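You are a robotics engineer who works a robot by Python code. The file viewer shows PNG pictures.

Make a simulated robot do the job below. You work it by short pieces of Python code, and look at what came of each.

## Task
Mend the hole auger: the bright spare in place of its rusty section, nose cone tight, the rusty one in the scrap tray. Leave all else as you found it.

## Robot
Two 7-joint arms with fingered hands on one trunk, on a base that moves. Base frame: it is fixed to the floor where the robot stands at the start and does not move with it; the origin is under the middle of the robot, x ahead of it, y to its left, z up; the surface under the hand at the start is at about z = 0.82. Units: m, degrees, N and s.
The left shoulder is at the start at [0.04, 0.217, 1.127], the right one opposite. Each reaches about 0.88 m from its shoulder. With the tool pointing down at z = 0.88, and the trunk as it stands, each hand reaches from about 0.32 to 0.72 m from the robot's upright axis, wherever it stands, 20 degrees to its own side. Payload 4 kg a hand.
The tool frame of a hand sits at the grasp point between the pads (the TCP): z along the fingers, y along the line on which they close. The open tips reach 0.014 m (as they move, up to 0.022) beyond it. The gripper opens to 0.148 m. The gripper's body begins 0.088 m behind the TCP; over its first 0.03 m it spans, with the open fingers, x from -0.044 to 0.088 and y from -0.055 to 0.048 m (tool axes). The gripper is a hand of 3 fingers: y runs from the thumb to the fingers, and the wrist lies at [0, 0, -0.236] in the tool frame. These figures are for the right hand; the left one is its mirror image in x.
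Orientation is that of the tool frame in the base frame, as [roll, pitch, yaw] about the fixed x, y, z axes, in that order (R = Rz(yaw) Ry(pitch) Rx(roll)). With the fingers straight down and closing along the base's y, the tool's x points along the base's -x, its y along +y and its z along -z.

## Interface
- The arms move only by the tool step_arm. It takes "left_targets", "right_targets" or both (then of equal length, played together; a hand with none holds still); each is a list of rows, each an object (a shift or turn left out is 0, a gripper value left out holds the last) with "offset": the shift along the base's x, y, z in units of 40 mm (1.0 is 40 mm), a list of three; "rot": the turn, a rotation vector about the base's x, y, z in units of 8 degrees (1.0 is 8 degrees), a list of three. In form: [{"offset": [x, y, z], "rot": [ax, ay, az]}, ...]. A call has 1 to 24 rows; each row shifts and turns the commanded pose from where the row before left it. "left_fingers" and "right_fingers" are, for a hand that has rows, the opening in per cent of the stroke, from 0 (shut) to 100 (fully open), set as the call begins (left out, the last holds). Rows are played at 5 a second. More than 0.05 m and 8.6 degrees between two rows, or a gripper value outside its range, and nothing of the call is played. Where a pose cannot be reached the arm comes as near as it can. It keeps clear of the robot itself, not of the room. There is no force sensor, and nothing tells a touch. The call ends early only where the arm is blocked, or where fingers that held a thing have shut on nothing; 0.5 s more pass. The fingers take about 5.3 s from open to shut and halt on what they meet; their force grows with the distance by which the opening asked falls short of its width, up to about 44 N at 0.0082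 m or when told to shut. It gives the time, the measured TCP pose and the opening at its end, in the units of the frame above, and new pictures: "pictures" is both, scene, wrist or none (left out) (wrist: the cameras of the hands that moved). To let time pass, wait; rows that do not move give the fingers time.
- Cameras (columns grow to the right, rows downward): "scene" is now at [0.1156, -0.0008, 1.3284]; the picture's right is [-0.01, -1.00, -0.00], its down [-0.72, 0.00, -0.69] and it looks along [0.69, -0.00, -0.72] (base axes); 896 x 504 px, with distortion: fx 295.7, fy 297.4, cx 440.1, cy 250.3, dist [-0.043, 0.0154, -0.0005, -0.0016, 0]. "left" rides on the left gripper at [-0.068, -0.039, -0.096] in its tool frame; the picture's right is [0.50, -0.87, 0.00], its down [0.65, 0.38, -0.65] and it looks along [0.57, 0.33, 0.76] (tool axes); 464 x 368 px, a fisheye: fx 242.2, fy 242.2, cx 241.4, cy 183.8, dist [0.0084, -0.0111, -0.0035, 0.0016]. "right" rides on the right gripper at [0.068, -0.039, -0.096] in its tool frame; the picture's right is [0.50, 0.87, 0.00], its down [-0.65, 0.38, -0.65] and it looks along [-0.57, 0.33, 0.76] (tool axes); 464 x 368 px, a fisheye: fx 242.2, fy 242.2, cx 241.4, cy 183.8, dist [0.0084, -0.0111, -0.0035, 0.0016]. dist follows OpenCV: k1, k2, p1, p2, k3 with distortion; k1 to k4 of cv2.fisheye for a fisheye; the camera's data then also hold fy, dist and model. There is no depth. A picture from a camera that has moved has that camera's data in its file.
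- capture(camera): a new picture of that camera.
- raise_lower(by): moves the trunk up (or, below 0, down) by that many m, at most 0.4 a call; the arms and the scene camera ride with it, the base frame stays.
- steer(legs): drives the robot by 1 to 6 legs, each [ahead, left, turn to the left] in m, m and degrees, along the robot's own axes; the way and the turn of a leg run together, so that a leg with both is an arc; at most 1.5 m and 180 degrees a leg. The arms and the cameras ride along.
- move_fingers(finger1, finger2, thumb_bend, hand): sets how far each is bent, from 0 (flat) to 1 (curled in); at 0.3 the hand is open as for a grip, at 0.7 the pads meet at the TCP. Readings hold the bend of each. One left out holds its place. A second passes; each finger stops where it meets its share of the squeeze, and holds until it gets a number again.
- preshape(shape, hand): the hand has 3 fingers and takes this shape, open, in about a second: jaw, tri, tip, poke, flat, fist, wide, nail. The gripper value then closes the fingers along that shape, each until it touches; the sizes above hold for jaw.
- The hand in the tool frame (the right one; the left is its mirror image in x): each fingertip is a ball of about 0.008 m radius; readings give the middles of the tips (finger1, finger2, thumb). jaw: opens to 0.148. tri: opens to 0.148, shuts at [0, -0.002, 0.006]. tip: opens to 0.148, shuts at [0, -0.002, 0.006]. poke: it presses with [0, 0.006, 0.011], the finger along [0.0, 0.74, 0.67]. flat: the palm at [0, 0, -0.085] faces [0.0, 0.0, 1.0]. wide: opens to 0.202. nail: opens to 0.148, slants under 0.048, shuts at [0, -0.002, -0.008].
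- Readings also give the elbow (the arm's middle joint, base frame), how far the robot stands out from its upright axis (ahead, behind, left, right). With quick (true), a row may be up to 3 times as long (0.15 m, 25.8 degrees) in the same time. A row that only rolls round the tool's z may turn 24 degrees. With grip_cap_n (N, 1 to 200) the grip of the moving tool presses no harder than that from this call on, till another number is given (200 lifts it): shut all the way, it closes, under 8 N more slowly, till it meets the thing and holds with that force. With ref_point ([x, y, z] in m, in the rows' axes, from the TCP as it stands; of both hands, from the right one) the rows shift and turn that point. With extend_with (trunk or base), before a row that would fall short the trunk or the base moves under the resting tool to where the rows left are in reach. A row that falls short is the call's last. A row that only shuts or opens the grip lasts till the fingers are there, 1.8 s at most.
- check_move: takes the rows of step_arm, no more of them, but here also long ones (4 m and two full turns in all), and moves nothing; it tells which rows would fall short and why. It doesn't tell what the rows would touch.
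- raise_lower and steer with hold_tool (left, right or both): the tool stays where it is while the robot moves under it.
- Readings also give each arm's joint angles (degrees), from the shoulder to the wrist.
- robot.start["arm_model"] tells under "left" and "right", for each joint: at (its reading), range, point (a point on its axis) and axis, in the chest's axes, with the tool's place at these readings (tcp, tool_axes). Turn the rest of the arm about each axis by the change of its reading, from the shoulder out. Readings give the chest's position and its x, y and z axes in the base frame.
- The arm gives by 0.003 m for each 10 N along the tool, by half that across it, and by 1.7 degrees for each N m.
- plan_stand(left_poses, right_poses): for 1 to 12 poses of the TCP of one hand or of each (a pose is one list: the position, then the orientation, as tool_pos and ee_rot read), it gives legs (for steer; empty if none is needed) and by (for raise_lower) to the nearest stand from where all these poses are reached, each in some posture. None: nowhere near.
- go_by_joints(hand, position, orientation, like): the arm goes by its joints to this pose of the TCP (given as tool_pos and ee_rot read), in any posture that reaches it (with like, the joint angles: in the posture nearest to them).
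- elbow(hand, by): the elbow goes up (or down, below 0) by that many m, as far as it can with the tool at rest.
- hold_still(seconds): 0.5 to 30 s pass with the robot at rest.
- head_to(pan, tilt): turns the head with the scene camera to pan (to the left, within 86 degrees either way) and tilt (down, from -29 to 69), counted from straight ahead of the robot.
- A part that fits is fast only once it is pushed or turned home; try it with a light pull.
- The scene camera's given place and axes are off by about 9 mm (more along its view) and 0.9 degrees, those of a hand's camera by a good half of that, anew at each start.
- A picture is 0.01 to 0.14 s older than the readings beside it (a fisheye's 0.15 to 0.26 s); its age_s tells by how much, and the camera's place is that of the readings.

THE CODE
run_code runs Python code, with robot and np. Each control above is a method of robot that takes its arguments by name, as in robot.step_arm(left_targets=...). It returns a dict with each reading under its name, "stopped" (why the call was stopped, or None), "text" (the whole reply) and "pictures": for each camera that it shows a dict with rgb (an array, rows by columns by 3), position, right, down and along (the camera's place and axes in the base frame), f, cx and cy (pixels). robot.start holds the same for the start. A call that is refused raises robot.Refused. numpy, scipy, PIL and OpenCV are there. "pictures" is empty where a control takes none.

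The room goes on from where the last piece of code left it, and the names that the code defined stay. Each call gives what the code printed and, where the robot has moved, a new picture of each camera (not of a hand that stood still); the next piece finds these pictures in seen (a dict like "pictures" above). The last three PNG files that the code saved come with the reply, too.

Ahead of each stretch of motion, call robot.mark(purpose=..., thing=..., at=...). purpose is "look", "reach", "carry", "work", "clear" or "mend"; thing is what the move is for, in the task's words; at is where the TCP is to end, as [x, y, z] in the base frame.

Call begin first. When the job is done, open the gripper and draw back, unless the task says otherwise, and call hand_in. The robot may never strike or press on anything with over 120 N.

Request:
begin()

```text
The code runs in /workdir/runs/start0.
t: 0.0
left_tool_pos: [0.566, 0.1943, 1.042]
left_ee_rot: [180.0, 0.1, 180.0]
left_width: 0.148
left_shape: jaw
left_bend: [0.3, 0.3, 0.3]
left_fingertips: [[-0.0706, 0.0408, 0.006], [0.0709, 0.0415, 0.0064], [0.0, -0.0822, 0.0054]]
left_joint angles: [112.5, 30.0, -100.9, 77.2, -110.3, 116.5, -82.7]
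left_elbow: [0.349, 0.3717, 1.2455]
right_tool_pos: [0.4131, -0.1859, 1.0723]
right_ee_rot: [-180.0, -0.2, -180.0]
right_width: 0.1479
right_shape: jaw
right_bend: [0.3, 0.3, 0.3]
right_fingertips: [[0.0708, 0.0411, 0.0055], [-0.0715, 0.0411, 0.0066], [-0.0002, -0.0818, 0.0064]]
right_joint angles: [106.7, 41.1, -76.1, 113.1, -119.5, 136.6, 115.4]
right_elbow: [0.3206, -0.434, 1.2169]
trunk travel left (down, up): [-0.297, 0.209]
robot x, y, heading: [-0.0, -0.0018, 0.1]
stands out: [0.66, 0.276, 0.448, 0.505]
chest position: [0.0062, 0.0002, 1.1252]
chest axes: [[1.0, 0.0, -0.0048], [0.0, 1.0, 0.0002], [0.0048, -0.0002, 1.0]]
head pan, tilt: [-0.3, 46.1]
at 0 s; pictures: scene, right, left
```

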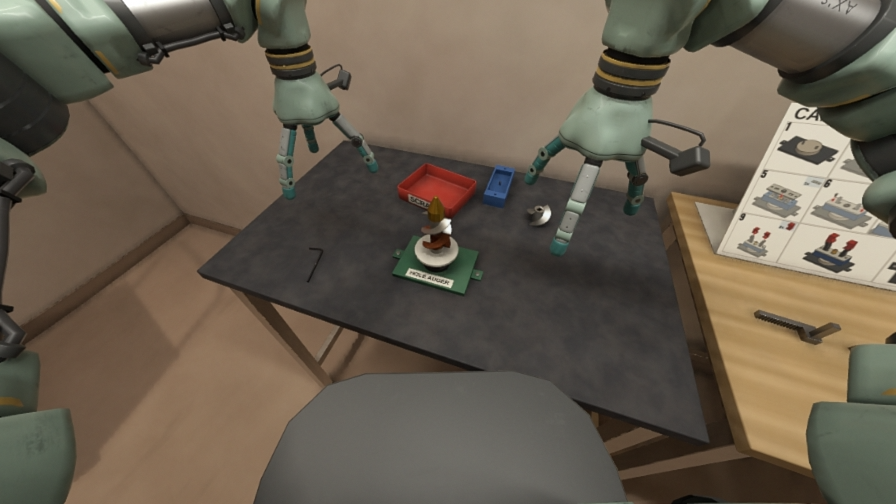

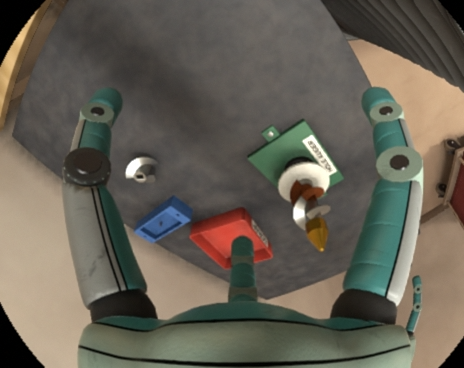

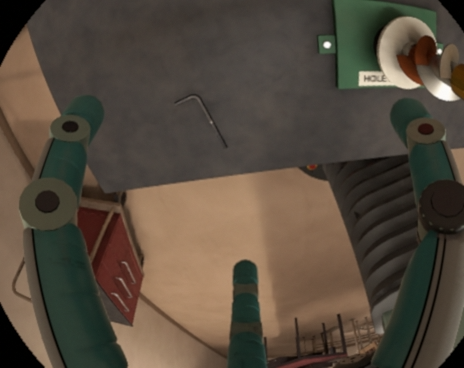

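```python
import cv2, json
from PIL import Image
print(robot.start.keys())
for k,v in robot.start['pictures'].items():
    print(k,{a:b for a,b in v.items() if a!='rgb'})
print(robot.start['arm_model'])
def crop(p,x0,y0,x1,y1,s,name):
    im=p['rgb'][y0:y1,x0:x1]
    im=cv2.resize(im,None,fx=s,fy=s,interpolation=cv2.INTER_CUBIC)
    Image.fromarray(im).save(name)
P0=robot.start['pictures']
crop(P0['scene'],380,150,580,300,6,'a.png')
crop(P0['right'],110,100,360,290,5,'b.png')
crop(P0['left'],300,0,464,130,6,'c.png')
```

```text
dict_keys(['stopped', 'text', 't', 'left_tool_pos', 'left_ee_rot', 'left_width', 'left_shape', 'left_bend', 'left_fingertips', 'left_joint angles', 'left_elbow', 'right_tool_pos', 'right_ee_rot', 'right_width', 'right_shape', 'right_bend', 'right_fingertips', 'right_joint angles', 'right_elbow', 'trunk travel left (down, up)', 'robot x, y, heading', 'stands out', 'chest position', 'chest axes', 'head pan, tilt', 'pictures', 'arm_model'])
scene {'position': array([ 1.1560e-01, -8.0000e-04,  1.3284e+00]), 'right': array([-6.e-03, -1.e+00, -1.e-04]), 'down': array([-0.7238,  0.0044, -0.6899]), 'along': array([ 0.6899, -0.004 , -0.7239]), 'f': 295.7, 'cx': 440.1, 'cy': 250.3, 'fy': 297.4, 'dist': array([-0.043 ,  0.0154, -0.0005, -0.0016,  0.    ]), 'model': 'radial', 'age_s': 0.033}
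right {'position': array([ 0.345 , -0.2239,  1.169 ]), 'right': array([-0.4996,  0.8663,  0.0017]), 'down': array([0.6555, 0.3768, 0.6546]), 'along': array([ 0.5664,  0.3281, -0.756 ]), 'f': 242.2, 'cx': 241.4, 'cy': 183.8, 'fy': 242.2, 'dist': array([ 0.0084, -0.0111, -0.0035,  0.0016]), 'model': 'fisheye', 'age_s': 0.224}
left {'position': array([0.6331, 0.154 , 1.139 ]), 'right': array([-0.4987, -0.8667,  0.0012]), 'down': array([-0.655 ,  0.3778,  0.6543]), 'along': array([-0.5675,  0.3256, -0.7562]), 'f': 242.2, 'cx': 241.4, 'cy': 183.8, 'fy': 242.2, 'dist': array([ 0.0084, -0.0111, -0.0035,  0.0016]), 'model': 'fisheye', 'age_s': 0.181}
{'left': {'at': [112.53, 29.97, -100.86, 77.19, -110.33, 116.49, -82.75], 'range': [[-66.0, 170.0], [-23.0, 147.0], [-147.0, 147.0], [2.0, 144.0], [-164.0, 164.0], [-164.0, 164.0], [-172.0, 172.0]], 'point': [[0.0346, 0.1466, 0.001], [0.0346, 0.2168, 0.001], [0.1222, 0.2715, 0.0377], [0.3421, 0.3736, 0.124], [0.4233, 0.3301, 0.1418], [0.5535, 0.1943, 0.1589], [0.554, 0.1943, 0.1039]], 'axis': [[0.0, -1.0, 0.0002], [-0.3875, 0.0002, 0.9219], [-0.7986, -0.4995, -0.3356], [0.2938, 0.163, -0.9419], [-0.6893, 0.7188, -0.0906], [0.1046, 0.8592, 0.5008], [-0.0087, 0.0003, 1.0]], 'slides': [False, False, False, False, False, False, False], 'tcp': [0.5556, 0.1942, -0.0768], 'tool_axes': [[-1.0, -0.0004, -0.0087], [-0.0004, 1.0, -0.0003], [0.0087, -0.0003, -1.0]]}, 'right': {'at': [106.68, 41.1, -76.11, 113.05, -119.5, 136.58, 115.36], 'range': [[-66.0, 170.0], [-23.0, 147.0], [-147.0, 147.0], [2.0, 144.0], [-164.0, 164.0], [-164.0, 164.0], [-172.0, 172.0]], 'point': [[0.0346, -0.1462, 0.001], [0.0346, -0.2164, 0.001], [0.1136, -0.2884, 0.0251], [0.3142, -0.4344, 0.0938], [0.3596, -0.3613, 0.1311], [0.4002, -0.1855, 0.1871], [0.4006, -0.1855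, 0.1321]], 'axis': [[0.0, -1.0, 0.0002], [0.2916, -0.0002, -0.9566], [0.7209, -0.6573, 0.2198], [-0.434, -0.1808, 0.8826], [0.2149, 0.9306, 0.2963], [-0.3669, 0.7824, -0.5032], [0.0084, 0.0001, -1.0]], 'slides': [False, False, False, False, False, False, False], 'tcp': [0.4022, -0.1855, -0.0486], 'tool_axes': [[-1.0, -0.0002, -0.0084], [-0.0002, 1.0, 0.0001], [0.0084, 0.0001, -1.0]]}}
at 0 s; pictures: a.png, b.png, c.png
```

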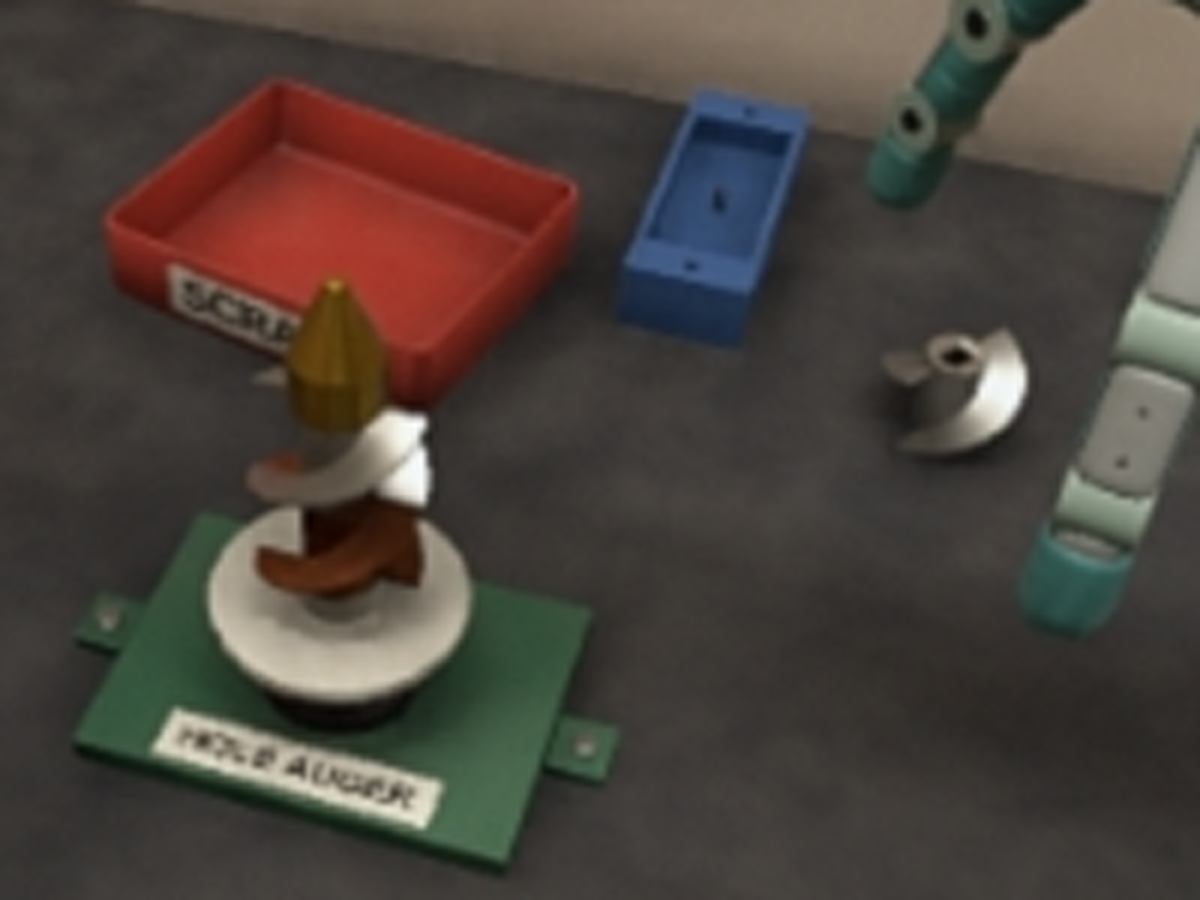

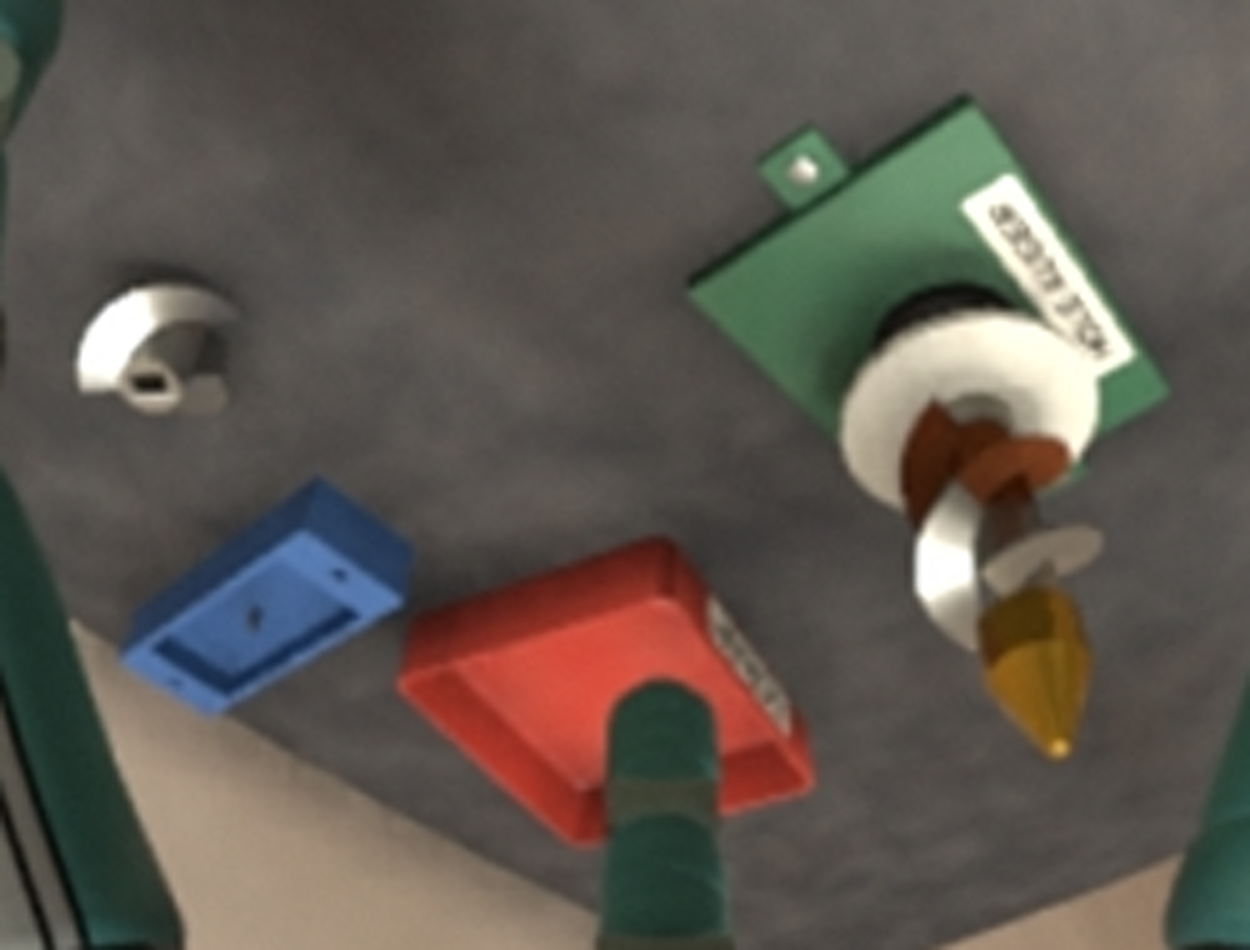

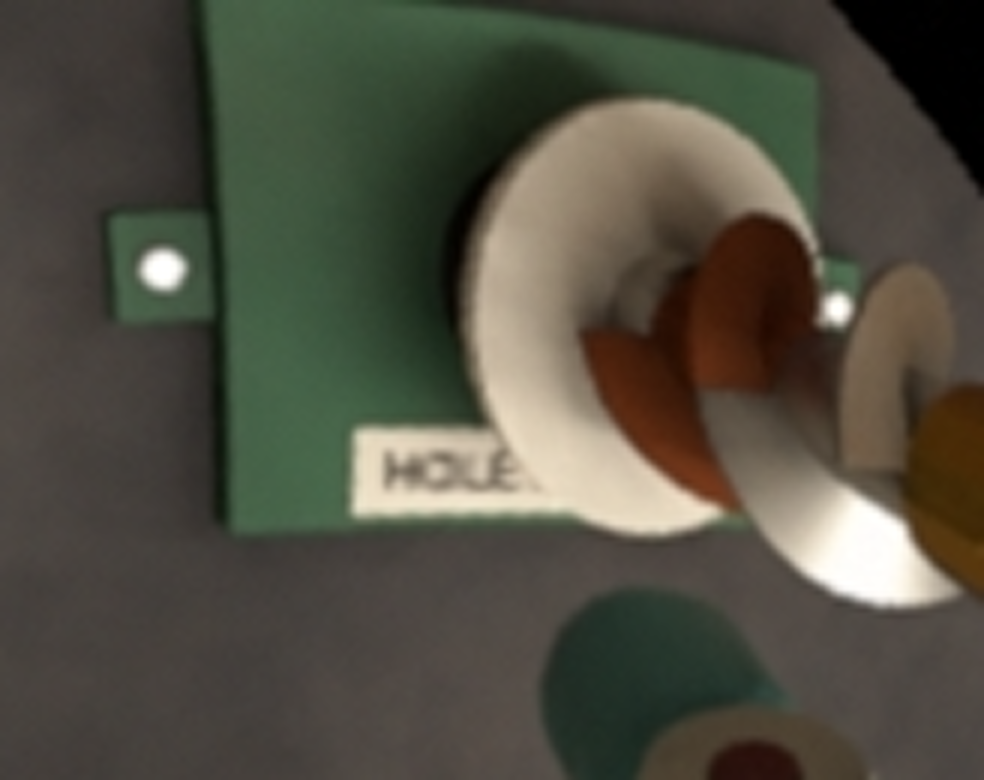

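```python
from scipy.spatial.transform import Rotation as Rot
from scipy.optimize import least_squares
def K(p): return np.array([[p['f'],0,p['cx']],[0,p.get('fy',p['f']),p['cy']],[0,0,1.]])
def Rc(p): return np.array([p['right'],p['down'],p['along']]).T
def ray(p,uv):
    uv=np.array(uv,float).reshape(-1,1,2)
    if p['model']=='fisheye': n=cv2.fisheye.undistortPoints(uv,K(p),np.array(p['dist']))
    else: n=cv2.undistortPoints(uv,K(p),np.array(p['dist']))
    n=n.reshape(-1,2); d=np.c_[n,np.ones(len(n))]@Rc(p).T
    return (d/np.linalg.norm(d,axis=1,keepdims=True)).squeeze()
def proj(p,X):
    X=np.array(X,float).reshape(-1,3); c=(X-p['position'])@Rc(p)
    if p['model']=='fisheye':
        r=np.hypot(c[:,0],c[:,1]); th=np.arctan2(r,c[:,2]); k=p['dist']
        td=th*(1+k[0]*th**2+k[1]*th**4+k[2]*th**6+k[3]*th**8)
        u=np.c_[p['f']*td*c[:,0]/r+p['cx'],p['fy']*td*c[:,1]/r+p['cy']]
    else: u=cv2.projectPoints(c,np.zeros(3),np.zeros(3),K(p),np.array(p['dist']))[0].reshape(-1,2)
    return u.squeeze()
def onz(p,uv,z):
    d=ray(p,uv); return p['position']+d*((z-p['position'][2])/d[...,2])[...,None]
def tri(*obs):
    A=np.zeros((3,3));b=np.zeros(3)
    for p,uv in obs:
        d=ray(p,uv);M=np.eye(3)-np.outer(d,d);A+=M;b+=M@p['position']
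    X=np.linalg.solve(A,b)
    return X.round(4),[ (proj(p,X)-uv).round(1) for p,uv in obs]
def avgcap(cam,n=6):
    ps=[robot.capture(camera=cam)['pictures'][cam] for i in range(n)]
    p=dict(ps[-1]); p['rgb']=np.mean([q['rgb'].astype(float) for q in ps],0).round().astype(np.uint8); return p
def cropg(p,x0,y0,x1,y1,s,name,pts=None,step=10,gamma=1.0):
    im=p['rgb'][y0:y1,x0:x1]
    im=cv2.resize(im,None,fx=s,fy=s,interpolation=cv2.INTER_CUBIC)
    if gamma!=1: im=(255*(im/255.)**gamma).astype(np.uint8)
    im=np.ascontiguousarray(im)
    for x in range((x0+step-1)//step*step,x1,step):
        X=int((x-x0+.5)*s); cv2.line(im,(X,0),(X,8),(255,255,0),1); cv2.putText(im,str(x),(X-12,20),0,0.4,(255,255,0),1)
    for y in range((y0+step-1)//step*step,y1,step):
        Y=int((y-y0+.5)*s); cv2.line(im,(0,Y),(8,Y),(255,255,0),1); cv2.putText(im,str(y),(10,Y+4),0,0.4,(255,255,0),1)
    if pts is not None:
        for u in np.array(pts).reshape(-1,2):
            cv2.circle(im,(int((u[0]-x0+.5)*s),int((u[1]-y0+.5)*s)),1,(0,255,255),-1)
    Image.fromarray(im).save(name)
A0={c:avgcap(c) for c in ['scene','left','right']}
print(robot.capture(camera='scene')['text'])
cropg(A0['scene'],390,190,490,300,10,'a.png',gamma=.8)
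cropg(A0['right'],240,115,350,255,8,'b.png',gamma=.8)
cropg(A0['right'],118,148,166,192,20,'c.png',gamma=.8)
```

```text
taken
at 0 s; pictures: a.png, b.png, c.png
```

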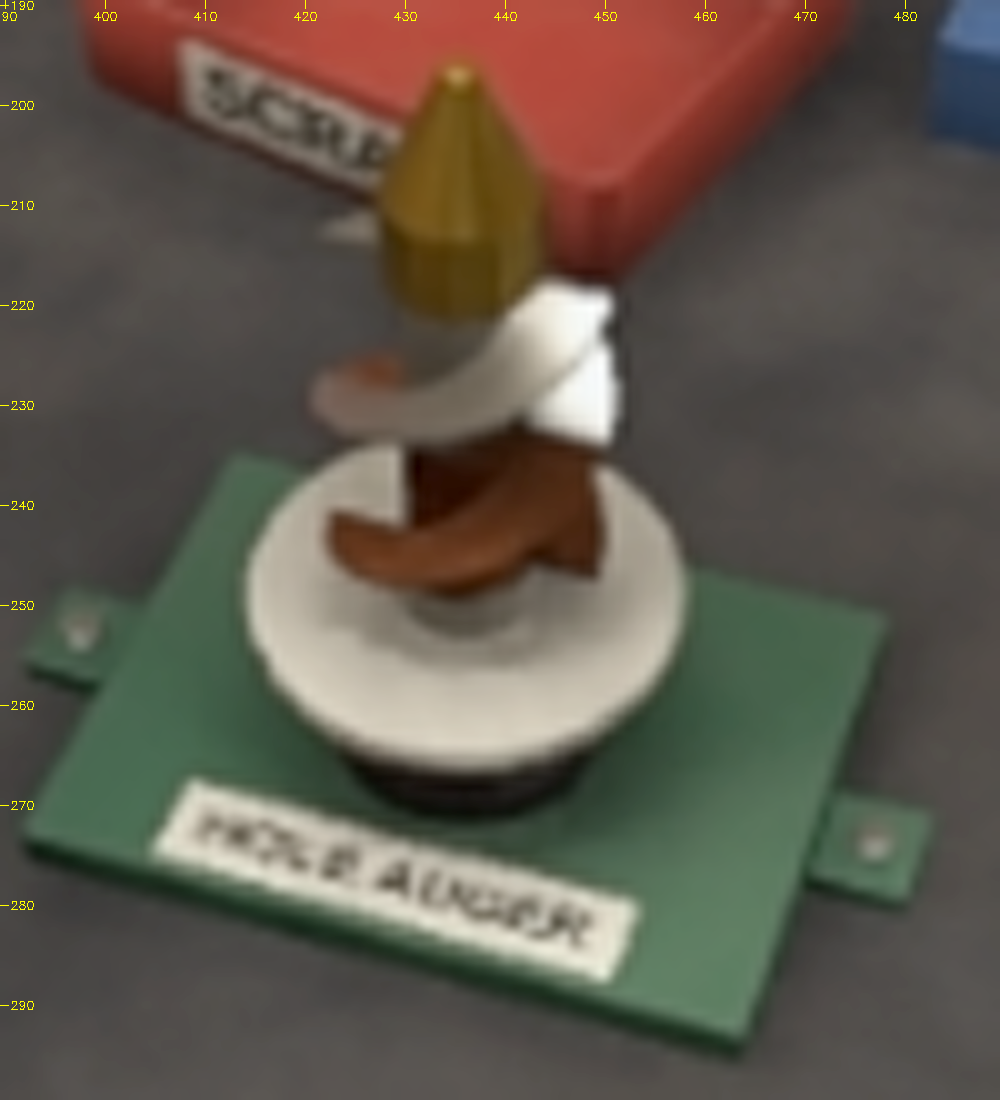

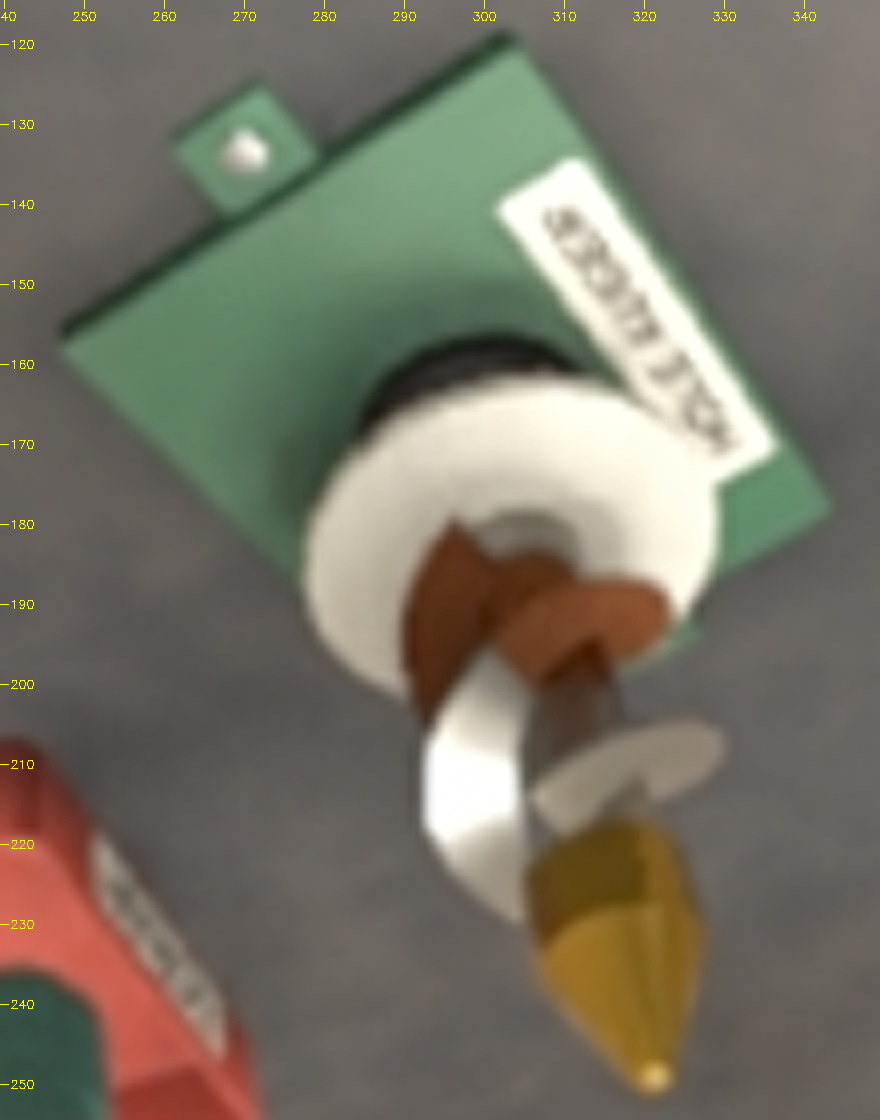

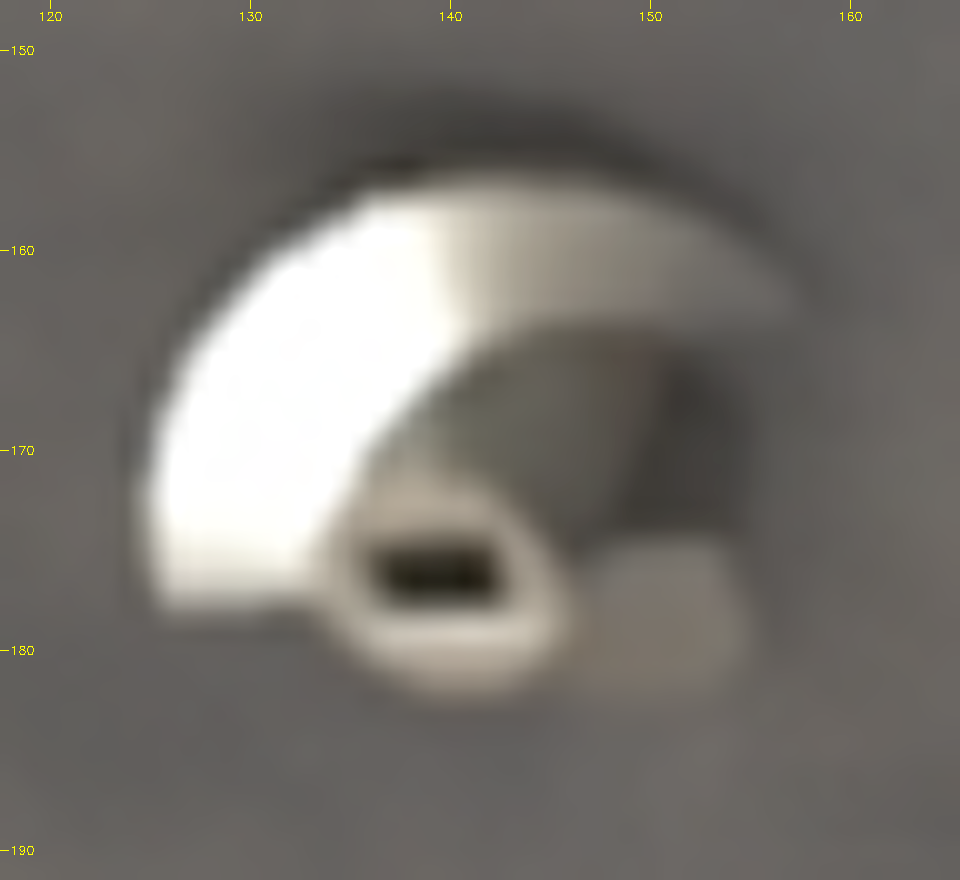

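```python
cropg(A0['left'],310,0,464,115,7,'a.png',gamma=.8)
cropg(A0['scene'],475,160,560,235,12,'b.png',gamma=.8)
cropg(A0['right'],128,188,280,275,7,'c.png',gamma=.8)
```

```text
at 0 s; pictures: a.png, b.png, c.png
```

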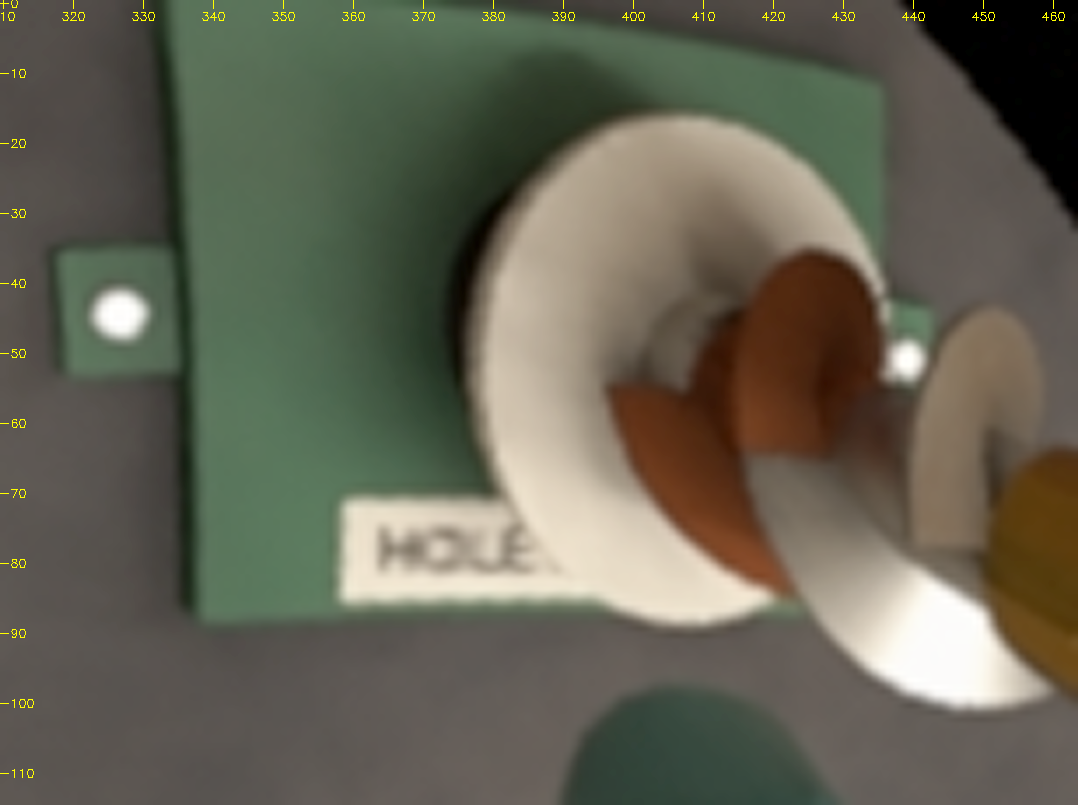

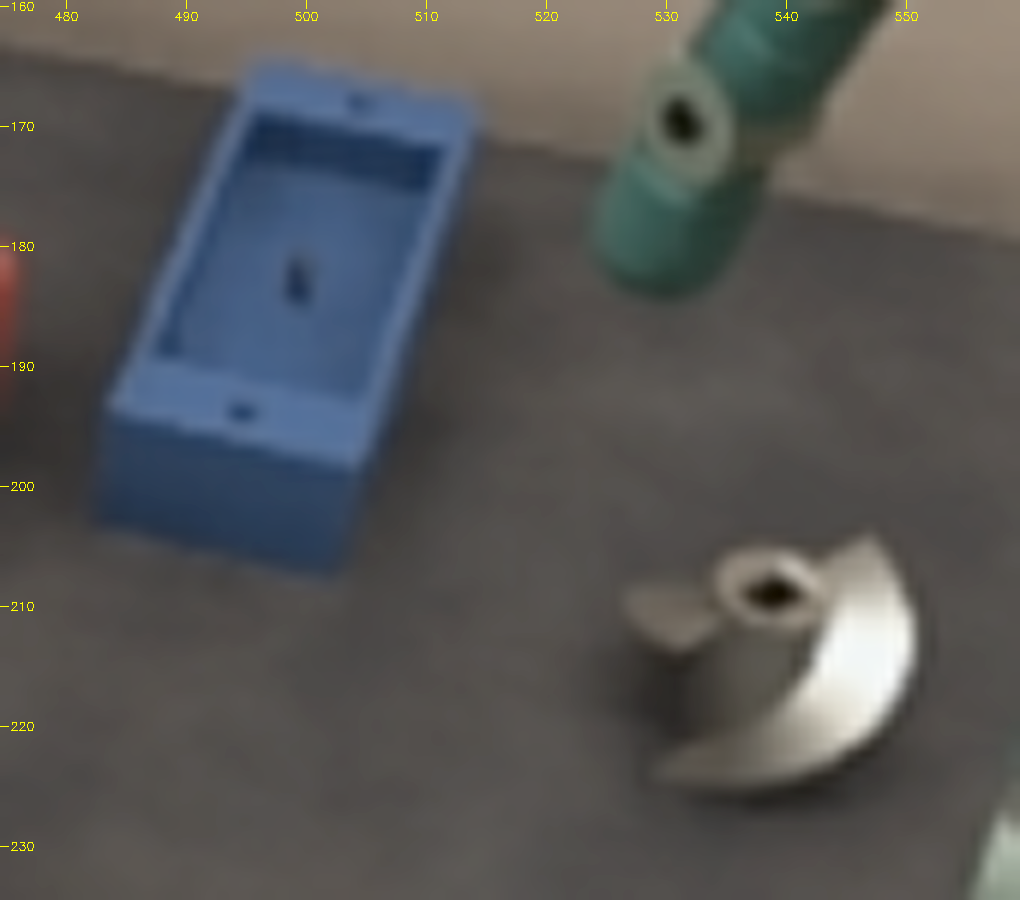

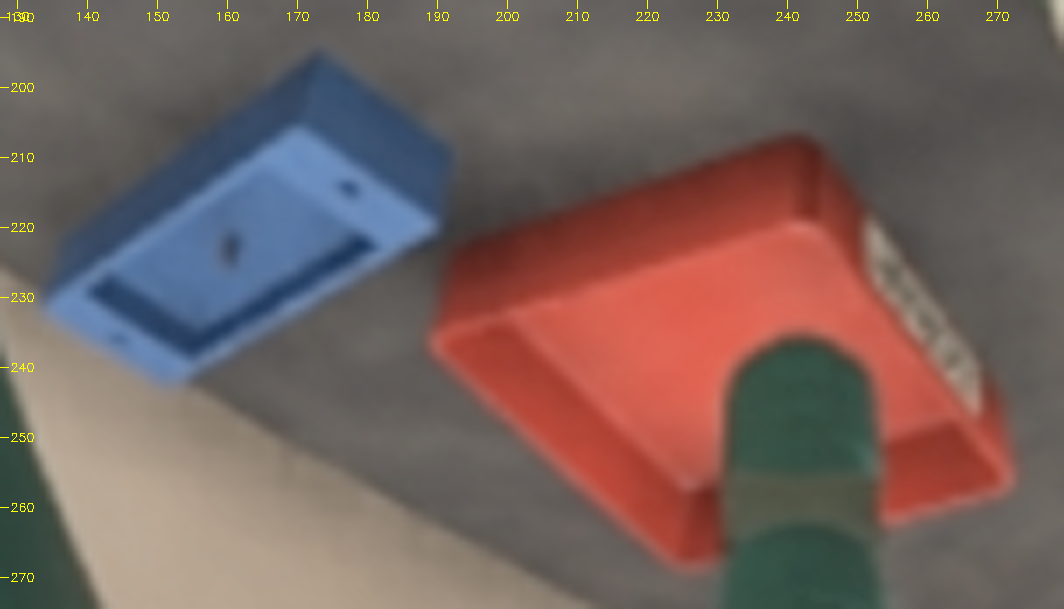

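```python
S,L,R=A0['scene'],A0['left'],A0['right']
F={'tip':[(S,(435.2,196.8)),(R,(321.3,249.0))],
'boltR':[(S,(476.9,273.8)),(R,(270.2,133.3)),(L,(439,50.8))],
'boltL':[(S,(397.4,252.2)),(L,(326.6,44.4))],
'cornNR':[(S,(464,292.7)),(R,(303.8,120.3))],
'cornFR':[(S,(478.3,251.3)),(R,(246.8,157.8)),(L,(435.6,11.6))],
'cornNL':[(S,(391.7,272.6)),(R,(343.6,178.2)),(L,(337.5,88.7))],
'lblNL':[(S,(404.6,274.8)),(R,(337,170.8)),(L,(358.1,85.8))],
'lblFL':[(S,(408.4,267.3)),(L,(358.3,70.7))],
'lblNR':[(S,(450.3,288)),(R,(311.7,133.8))],
'lblFR':[(S,(453.3,280)),(R,(301.2,140))],
'spare':[(S,(538.7,208.3)),(R,(139.8,176.8))],
'sp_end1':[(S,(547,204)),(R,(125.4,178))],
'bluehole':[(S,(494.6,193.8)),(R,(177.3,214.5))],
'bluehole2':[(S,(504.3,168)),(R,(144.6,236))],
'trayNR':[(S,(449.3,207.5)),(R,(243,219))],
'trayFR':[(S,(475.6,180.5)),(R,(189,236.5))],
'trayFL':[(S,(426,163)),(R,(225.5,268.5))],
'trayNL':[(S,(397.7,186)),(R,(272,256.5))],
}
for k,v in F.items(): print(k,*tri(*v))
```

```text
tip [0.5291 0.0029 1.0083] [array([1.4, 8.4]), array([-1.4, 10.8])]
boltR [ 0.4902 -0.0868  0.8474] [array([3.9, 6. ]), array([0.6, 9.4]), array([-0.3,  0.2])]
boltL [0.5565 0.0879 0.8611] [array([ 0.7, -0.2]), array([-1. ,  0.8])]
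cornNR [ 0.4427 -0.0567  0.8492] [array([3.9, 6.1]), array([0.8, 9.1])]
cornFR [ 0.5491 -0.095   0.8499] [array([3.7, 6.3]), array([0.2, 9.9]), array([-0.6,  0.5])]
cornNL [0.4943 0.0902 0.8452] [array([3.3, 6.7]), array([1.4, 7.8]), array([-0.1, -1.8])]
lblNL [0.4872 0.0624 0.8477] [array([3.5, 6.5]), array([1.4, 7.9]), array([-0.3, -1.4])]
lblFL [0.5117 0.0616 0.8631] [array([ 0.3, -0.1]), array([-0.5,  0.3])]
lblNR [ 0.4554 -0.03    0.8468] [array([3.5, 6.2]), array([0.5, 8.7])]
lblFR [ 0.4745 -0.0368  0.8465] [array([3.6, 6.4]), array([0.5, 9.1])]
spare [ 0.6492 -0.243   0.8851] [array([3.1, 7.1]), array([ 0.3, 10.8])]
sp_end1 [ 0.6649 -0.2666  0.8856] [array([3., 7.]), array([ 0.2, 10.6])]
bluehole [ 0.7364 -0.1509  0.8604] [array([1.7, 7.4]), array([-0.9,  9.4])]
bluehole2 [ 0.8716 -0.1967  0.8521] [array([0.7, 7.4]), array([-1.5,  8.4])]
trayNR [ 0.6744 -0.0314  0.8652] [array([2. , 7.8]), array([-0.8,  9.5])]
trayFR [ 0.7922 -0.1046  0.863 ] [array([1.1, 7.4]), array([-1.3,  8.6])]
trayFL [0.8855 0.0342 0.8605] [array([0.6, 7.4]), array([-1.4,  7.4])]
trayNL [0.7668 0.1047 0.8634] [array([1.3, 7.6]), array([-1.1,  7.8])]
at 0 s; pictures: none, as the robot has not moved
```

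```python
def Rt(st,h): return Rot.from_euler('xyz',st[h+'_ee_rot'],degrees=True).as_matrix()
def tips(st,h): return np.array(st[h+'_tool_pos'])+np.array(st[h+'_fingertips'])@Rt(st,h).T
st=robot.start
T=np.r_[tips(st,'left'),tips(st,'right')]
def draw(p,name,pts,s=2,r=0.008):
    im=cv2.resize(p['rgb'],None,fx=s,fy=s,interpolation=cv2.INTER_CUBIC).copy()
    for X in pts:
        u=proj(p,X); d=np.linalg.norm(X-p['position'])
        if abs(u).max()<3000: cv2.circle(im,(int((u[0]+.5)*s),int((u[1]+.5)*s)),max(1,int(r/d*p['f']*s)),(255,255,0),1)
    Image.fromarray(im).save(name)
draw(S,'a.png',T);draw(L,'b.png',T,3);draw(R,'c.png',T,3)
for p in (S,L,R): print(proj(p,T).round(1))
```

```text
[[317.1 160.1]
 [292.  205.7]
 [374.7 179.7]
 [560.9 263.6]
 [533.6 193. ]
 [634.  224.1]]
[[ 97.1 105.9]
 [238.6 252.7]
 [382.1 105.3]
 [543.9 206.7]
 [574.2 120.1]
 [584.7 138.1]]
[[360.8 315.2]
 [417.  283.9]
 [352.6 297.6]
 [382.6 105.4]
 [239.6 252.6]
 [ 97.1 105.4]]
at 0 s; pictures: a.png, b.png, c.png
```

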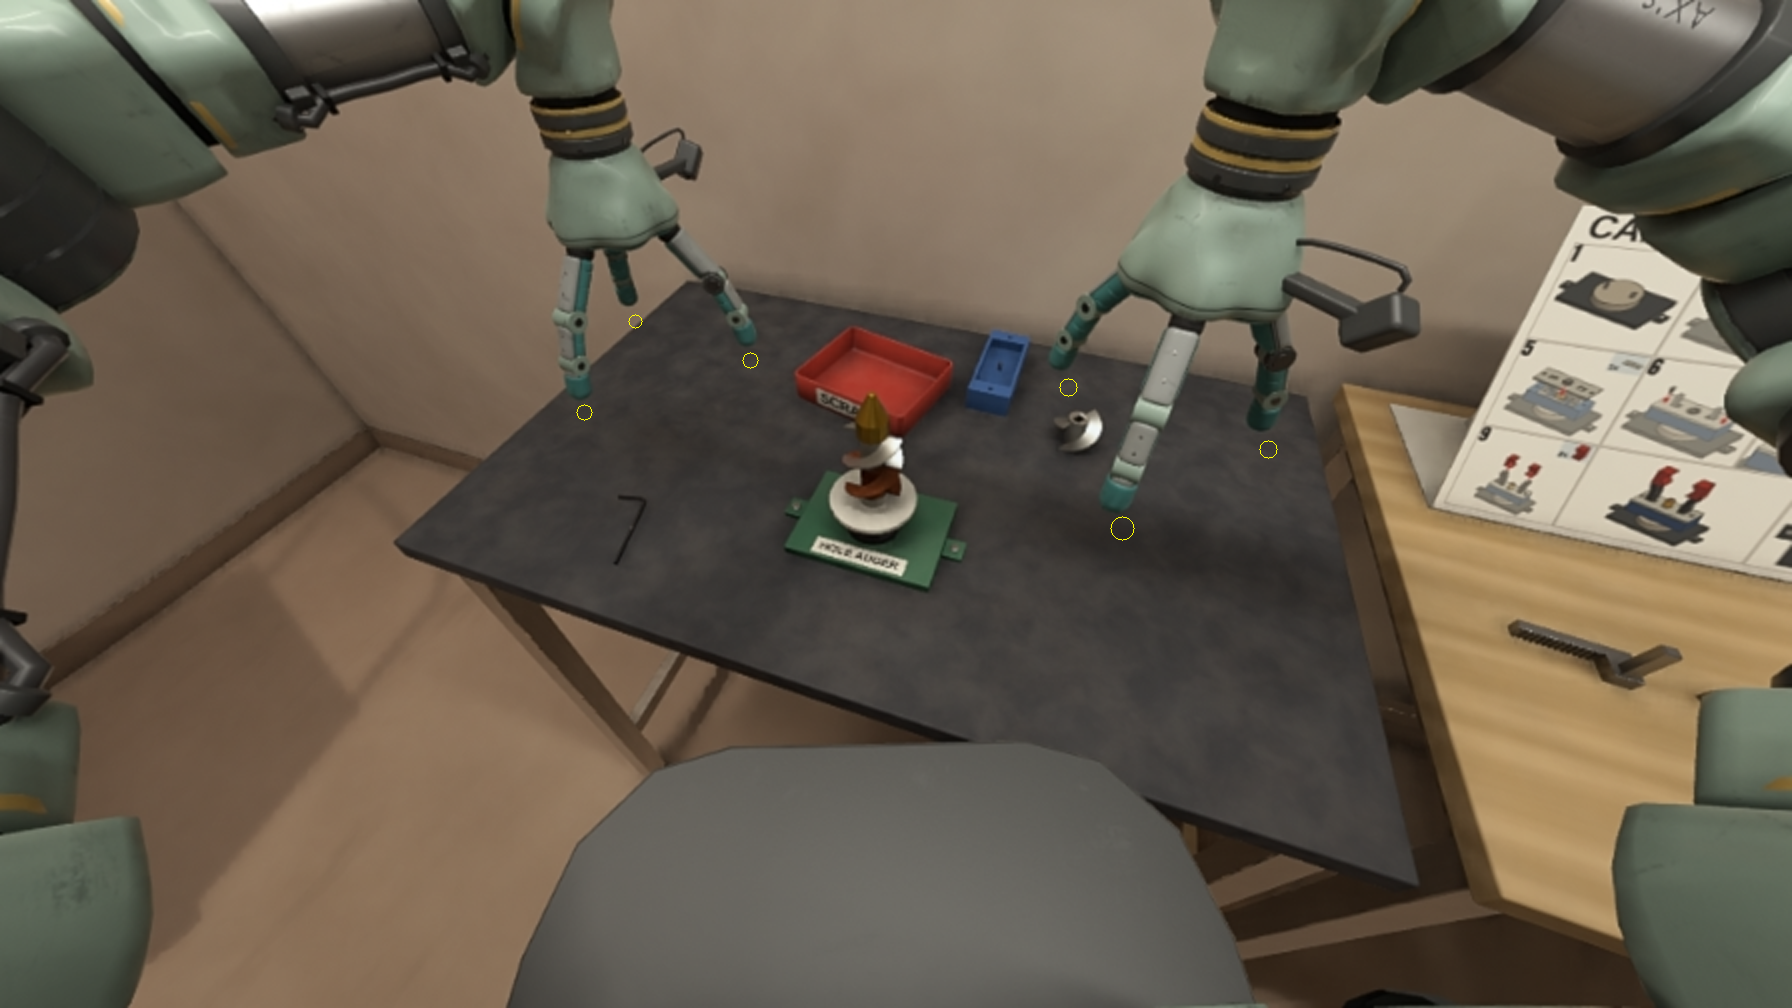

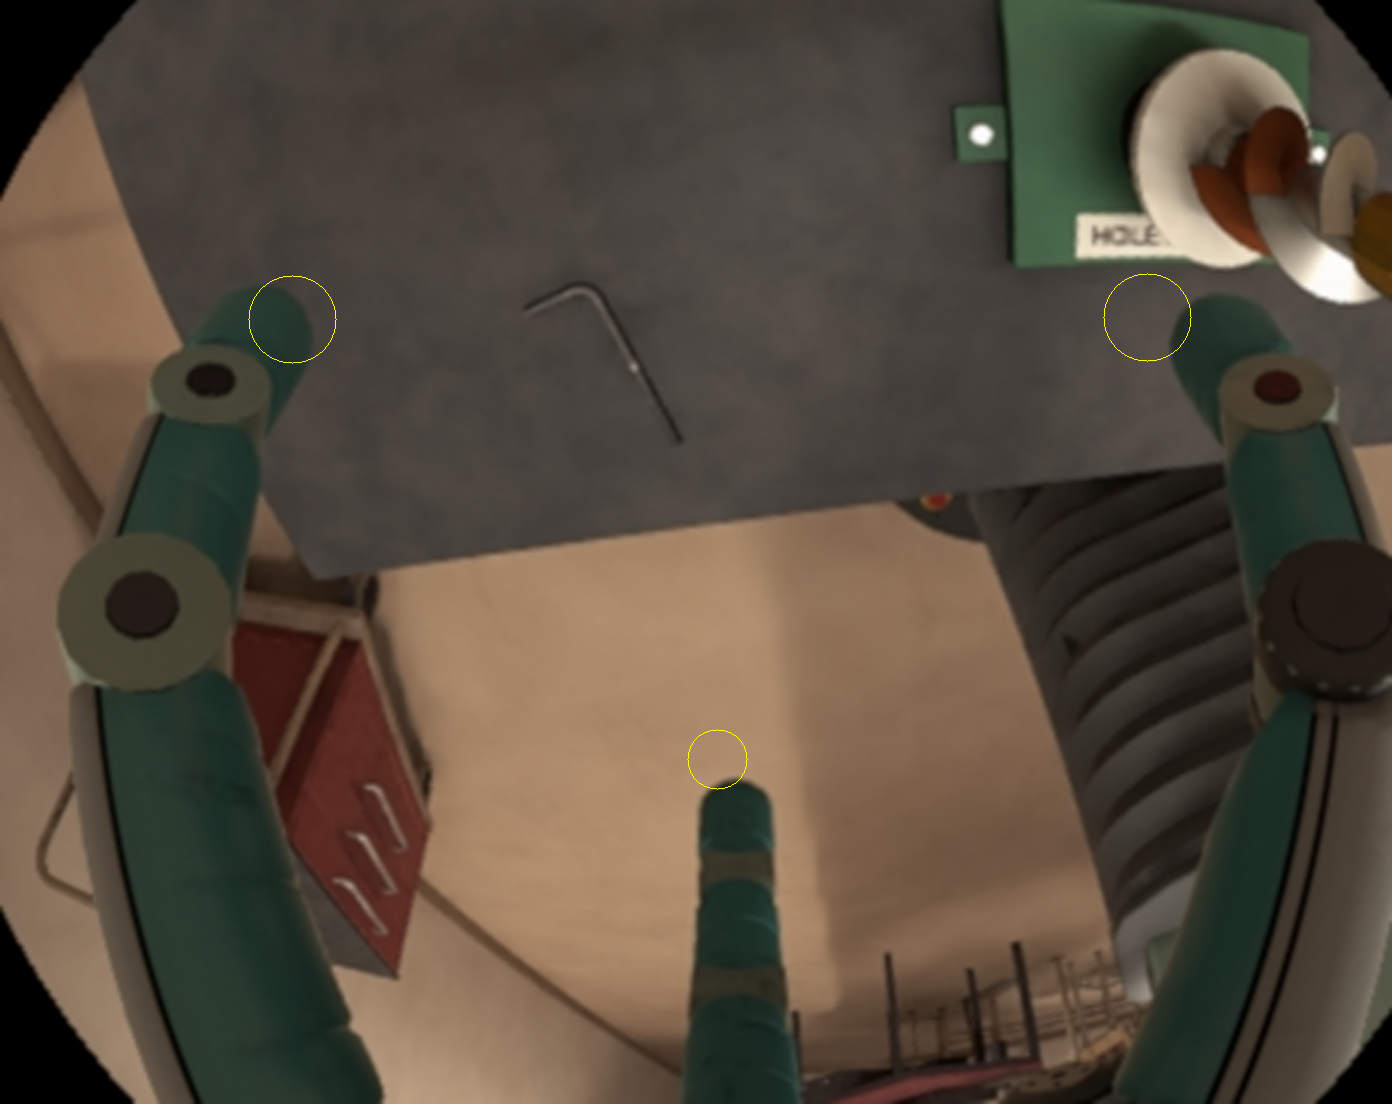

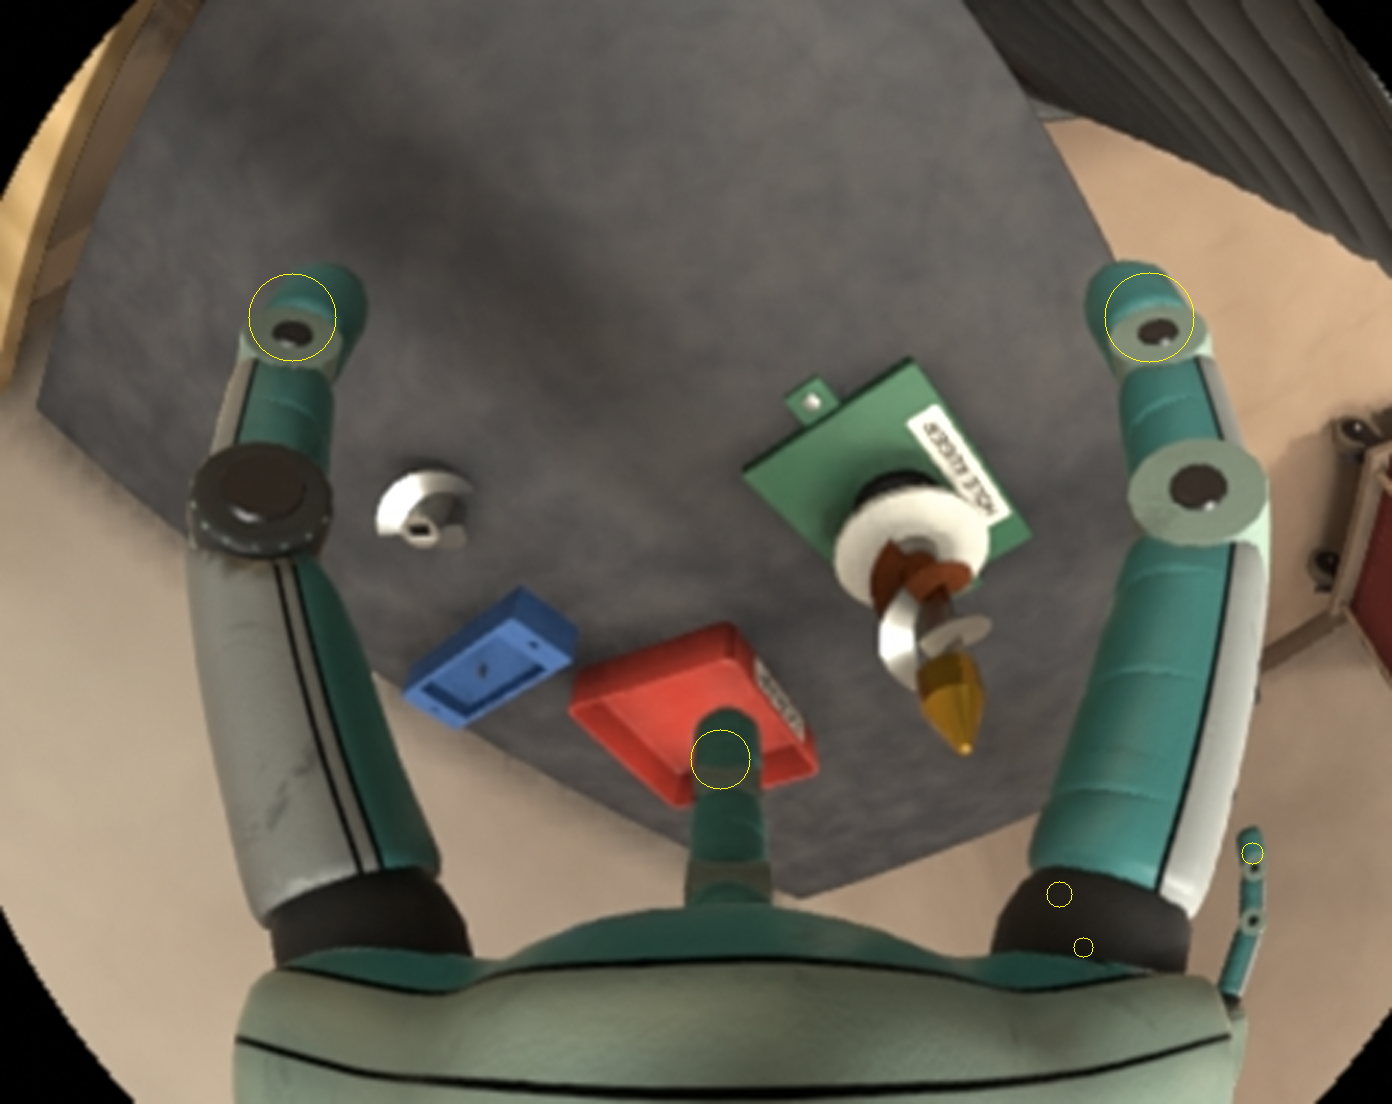

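```python
def montage(items,name,half=16,s=12,gamma=.7,cols=3,step=5):
    ims=[]
    for it in items:
        p,uv=it[0],it[1]
        x0=int(round(uv[0]))-half;y0=int(round(uv[1]))-half
        pad=cv2.copyMakeBorder(p['rgb'],100,100,100,100,cv2.BORDER_CONSTANT)
        im=pad[y0+100:y0+100+2*half,x0+100:x0+100+2*half]
        im=cv2.resize(im,None,fx=s,fy=s,interpolation=cv2.INTER_CUBIC)
        im=np.ascontiguousarray((255*(im/255.)**gamma).astype(np.uint8))
        for x in range((x0+step-1)//step*step,x0+2*half,step):
            X=int((x-x0+.5)*s); cv2.line(im,(X,0),(X,8),(255,255,0),1); cv2.putText(im,str(x),(X-12,20),0,0.4,(255,255,0),1)
        for y in range((y0+step-1)//step*step,y0+2*half,step):
            Y=int((y-y0+.5)*s); cv2.line(im,(0,Y),(8,Y),(255,255,0),1); cv2.putText(im,str(y),(10,Y+4),0,0.4,(255,255,0),1)
        c=(int((uv[0]-x0+.5)*s),int((uv[1]-y0+.5)*s))
        cv2.circle(im,c,2,(255,0,255),-1)
        if len(it)>2: cv2.circle(im,c,int(it[2]*s),(255,0,255),1)
        ims.append(im)
    while len(ims)%cols: ims.append(np.zeros_like(ims[0]))
    Image.fromarray(np.vstack([np.hstack(ims[i:i+cols]) for i in range(0,len(ims),cols)])).save(name)
def rp(p,X,r=.0085): return r/np.linalg.norm(X-p['position'])*p['f']
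us=[(313.5,148),(288.5,192.5),(373,167),(558.5,247),(530,178),(630.5,208)]
montage([(S,u,rp(S,X)*1.1) for u,X in zip(us,T)],'a.png')
montage([(L,(88,111),16),(L,(244.5,271),11),(L,(406,114),16),(R,(375.5,101),14),(R,(242,245.5),10),(R,(108,101.5),14)],'b.png',half=24,s=8)
```

```text
at 0 s; pictures: a.png, b.png
```

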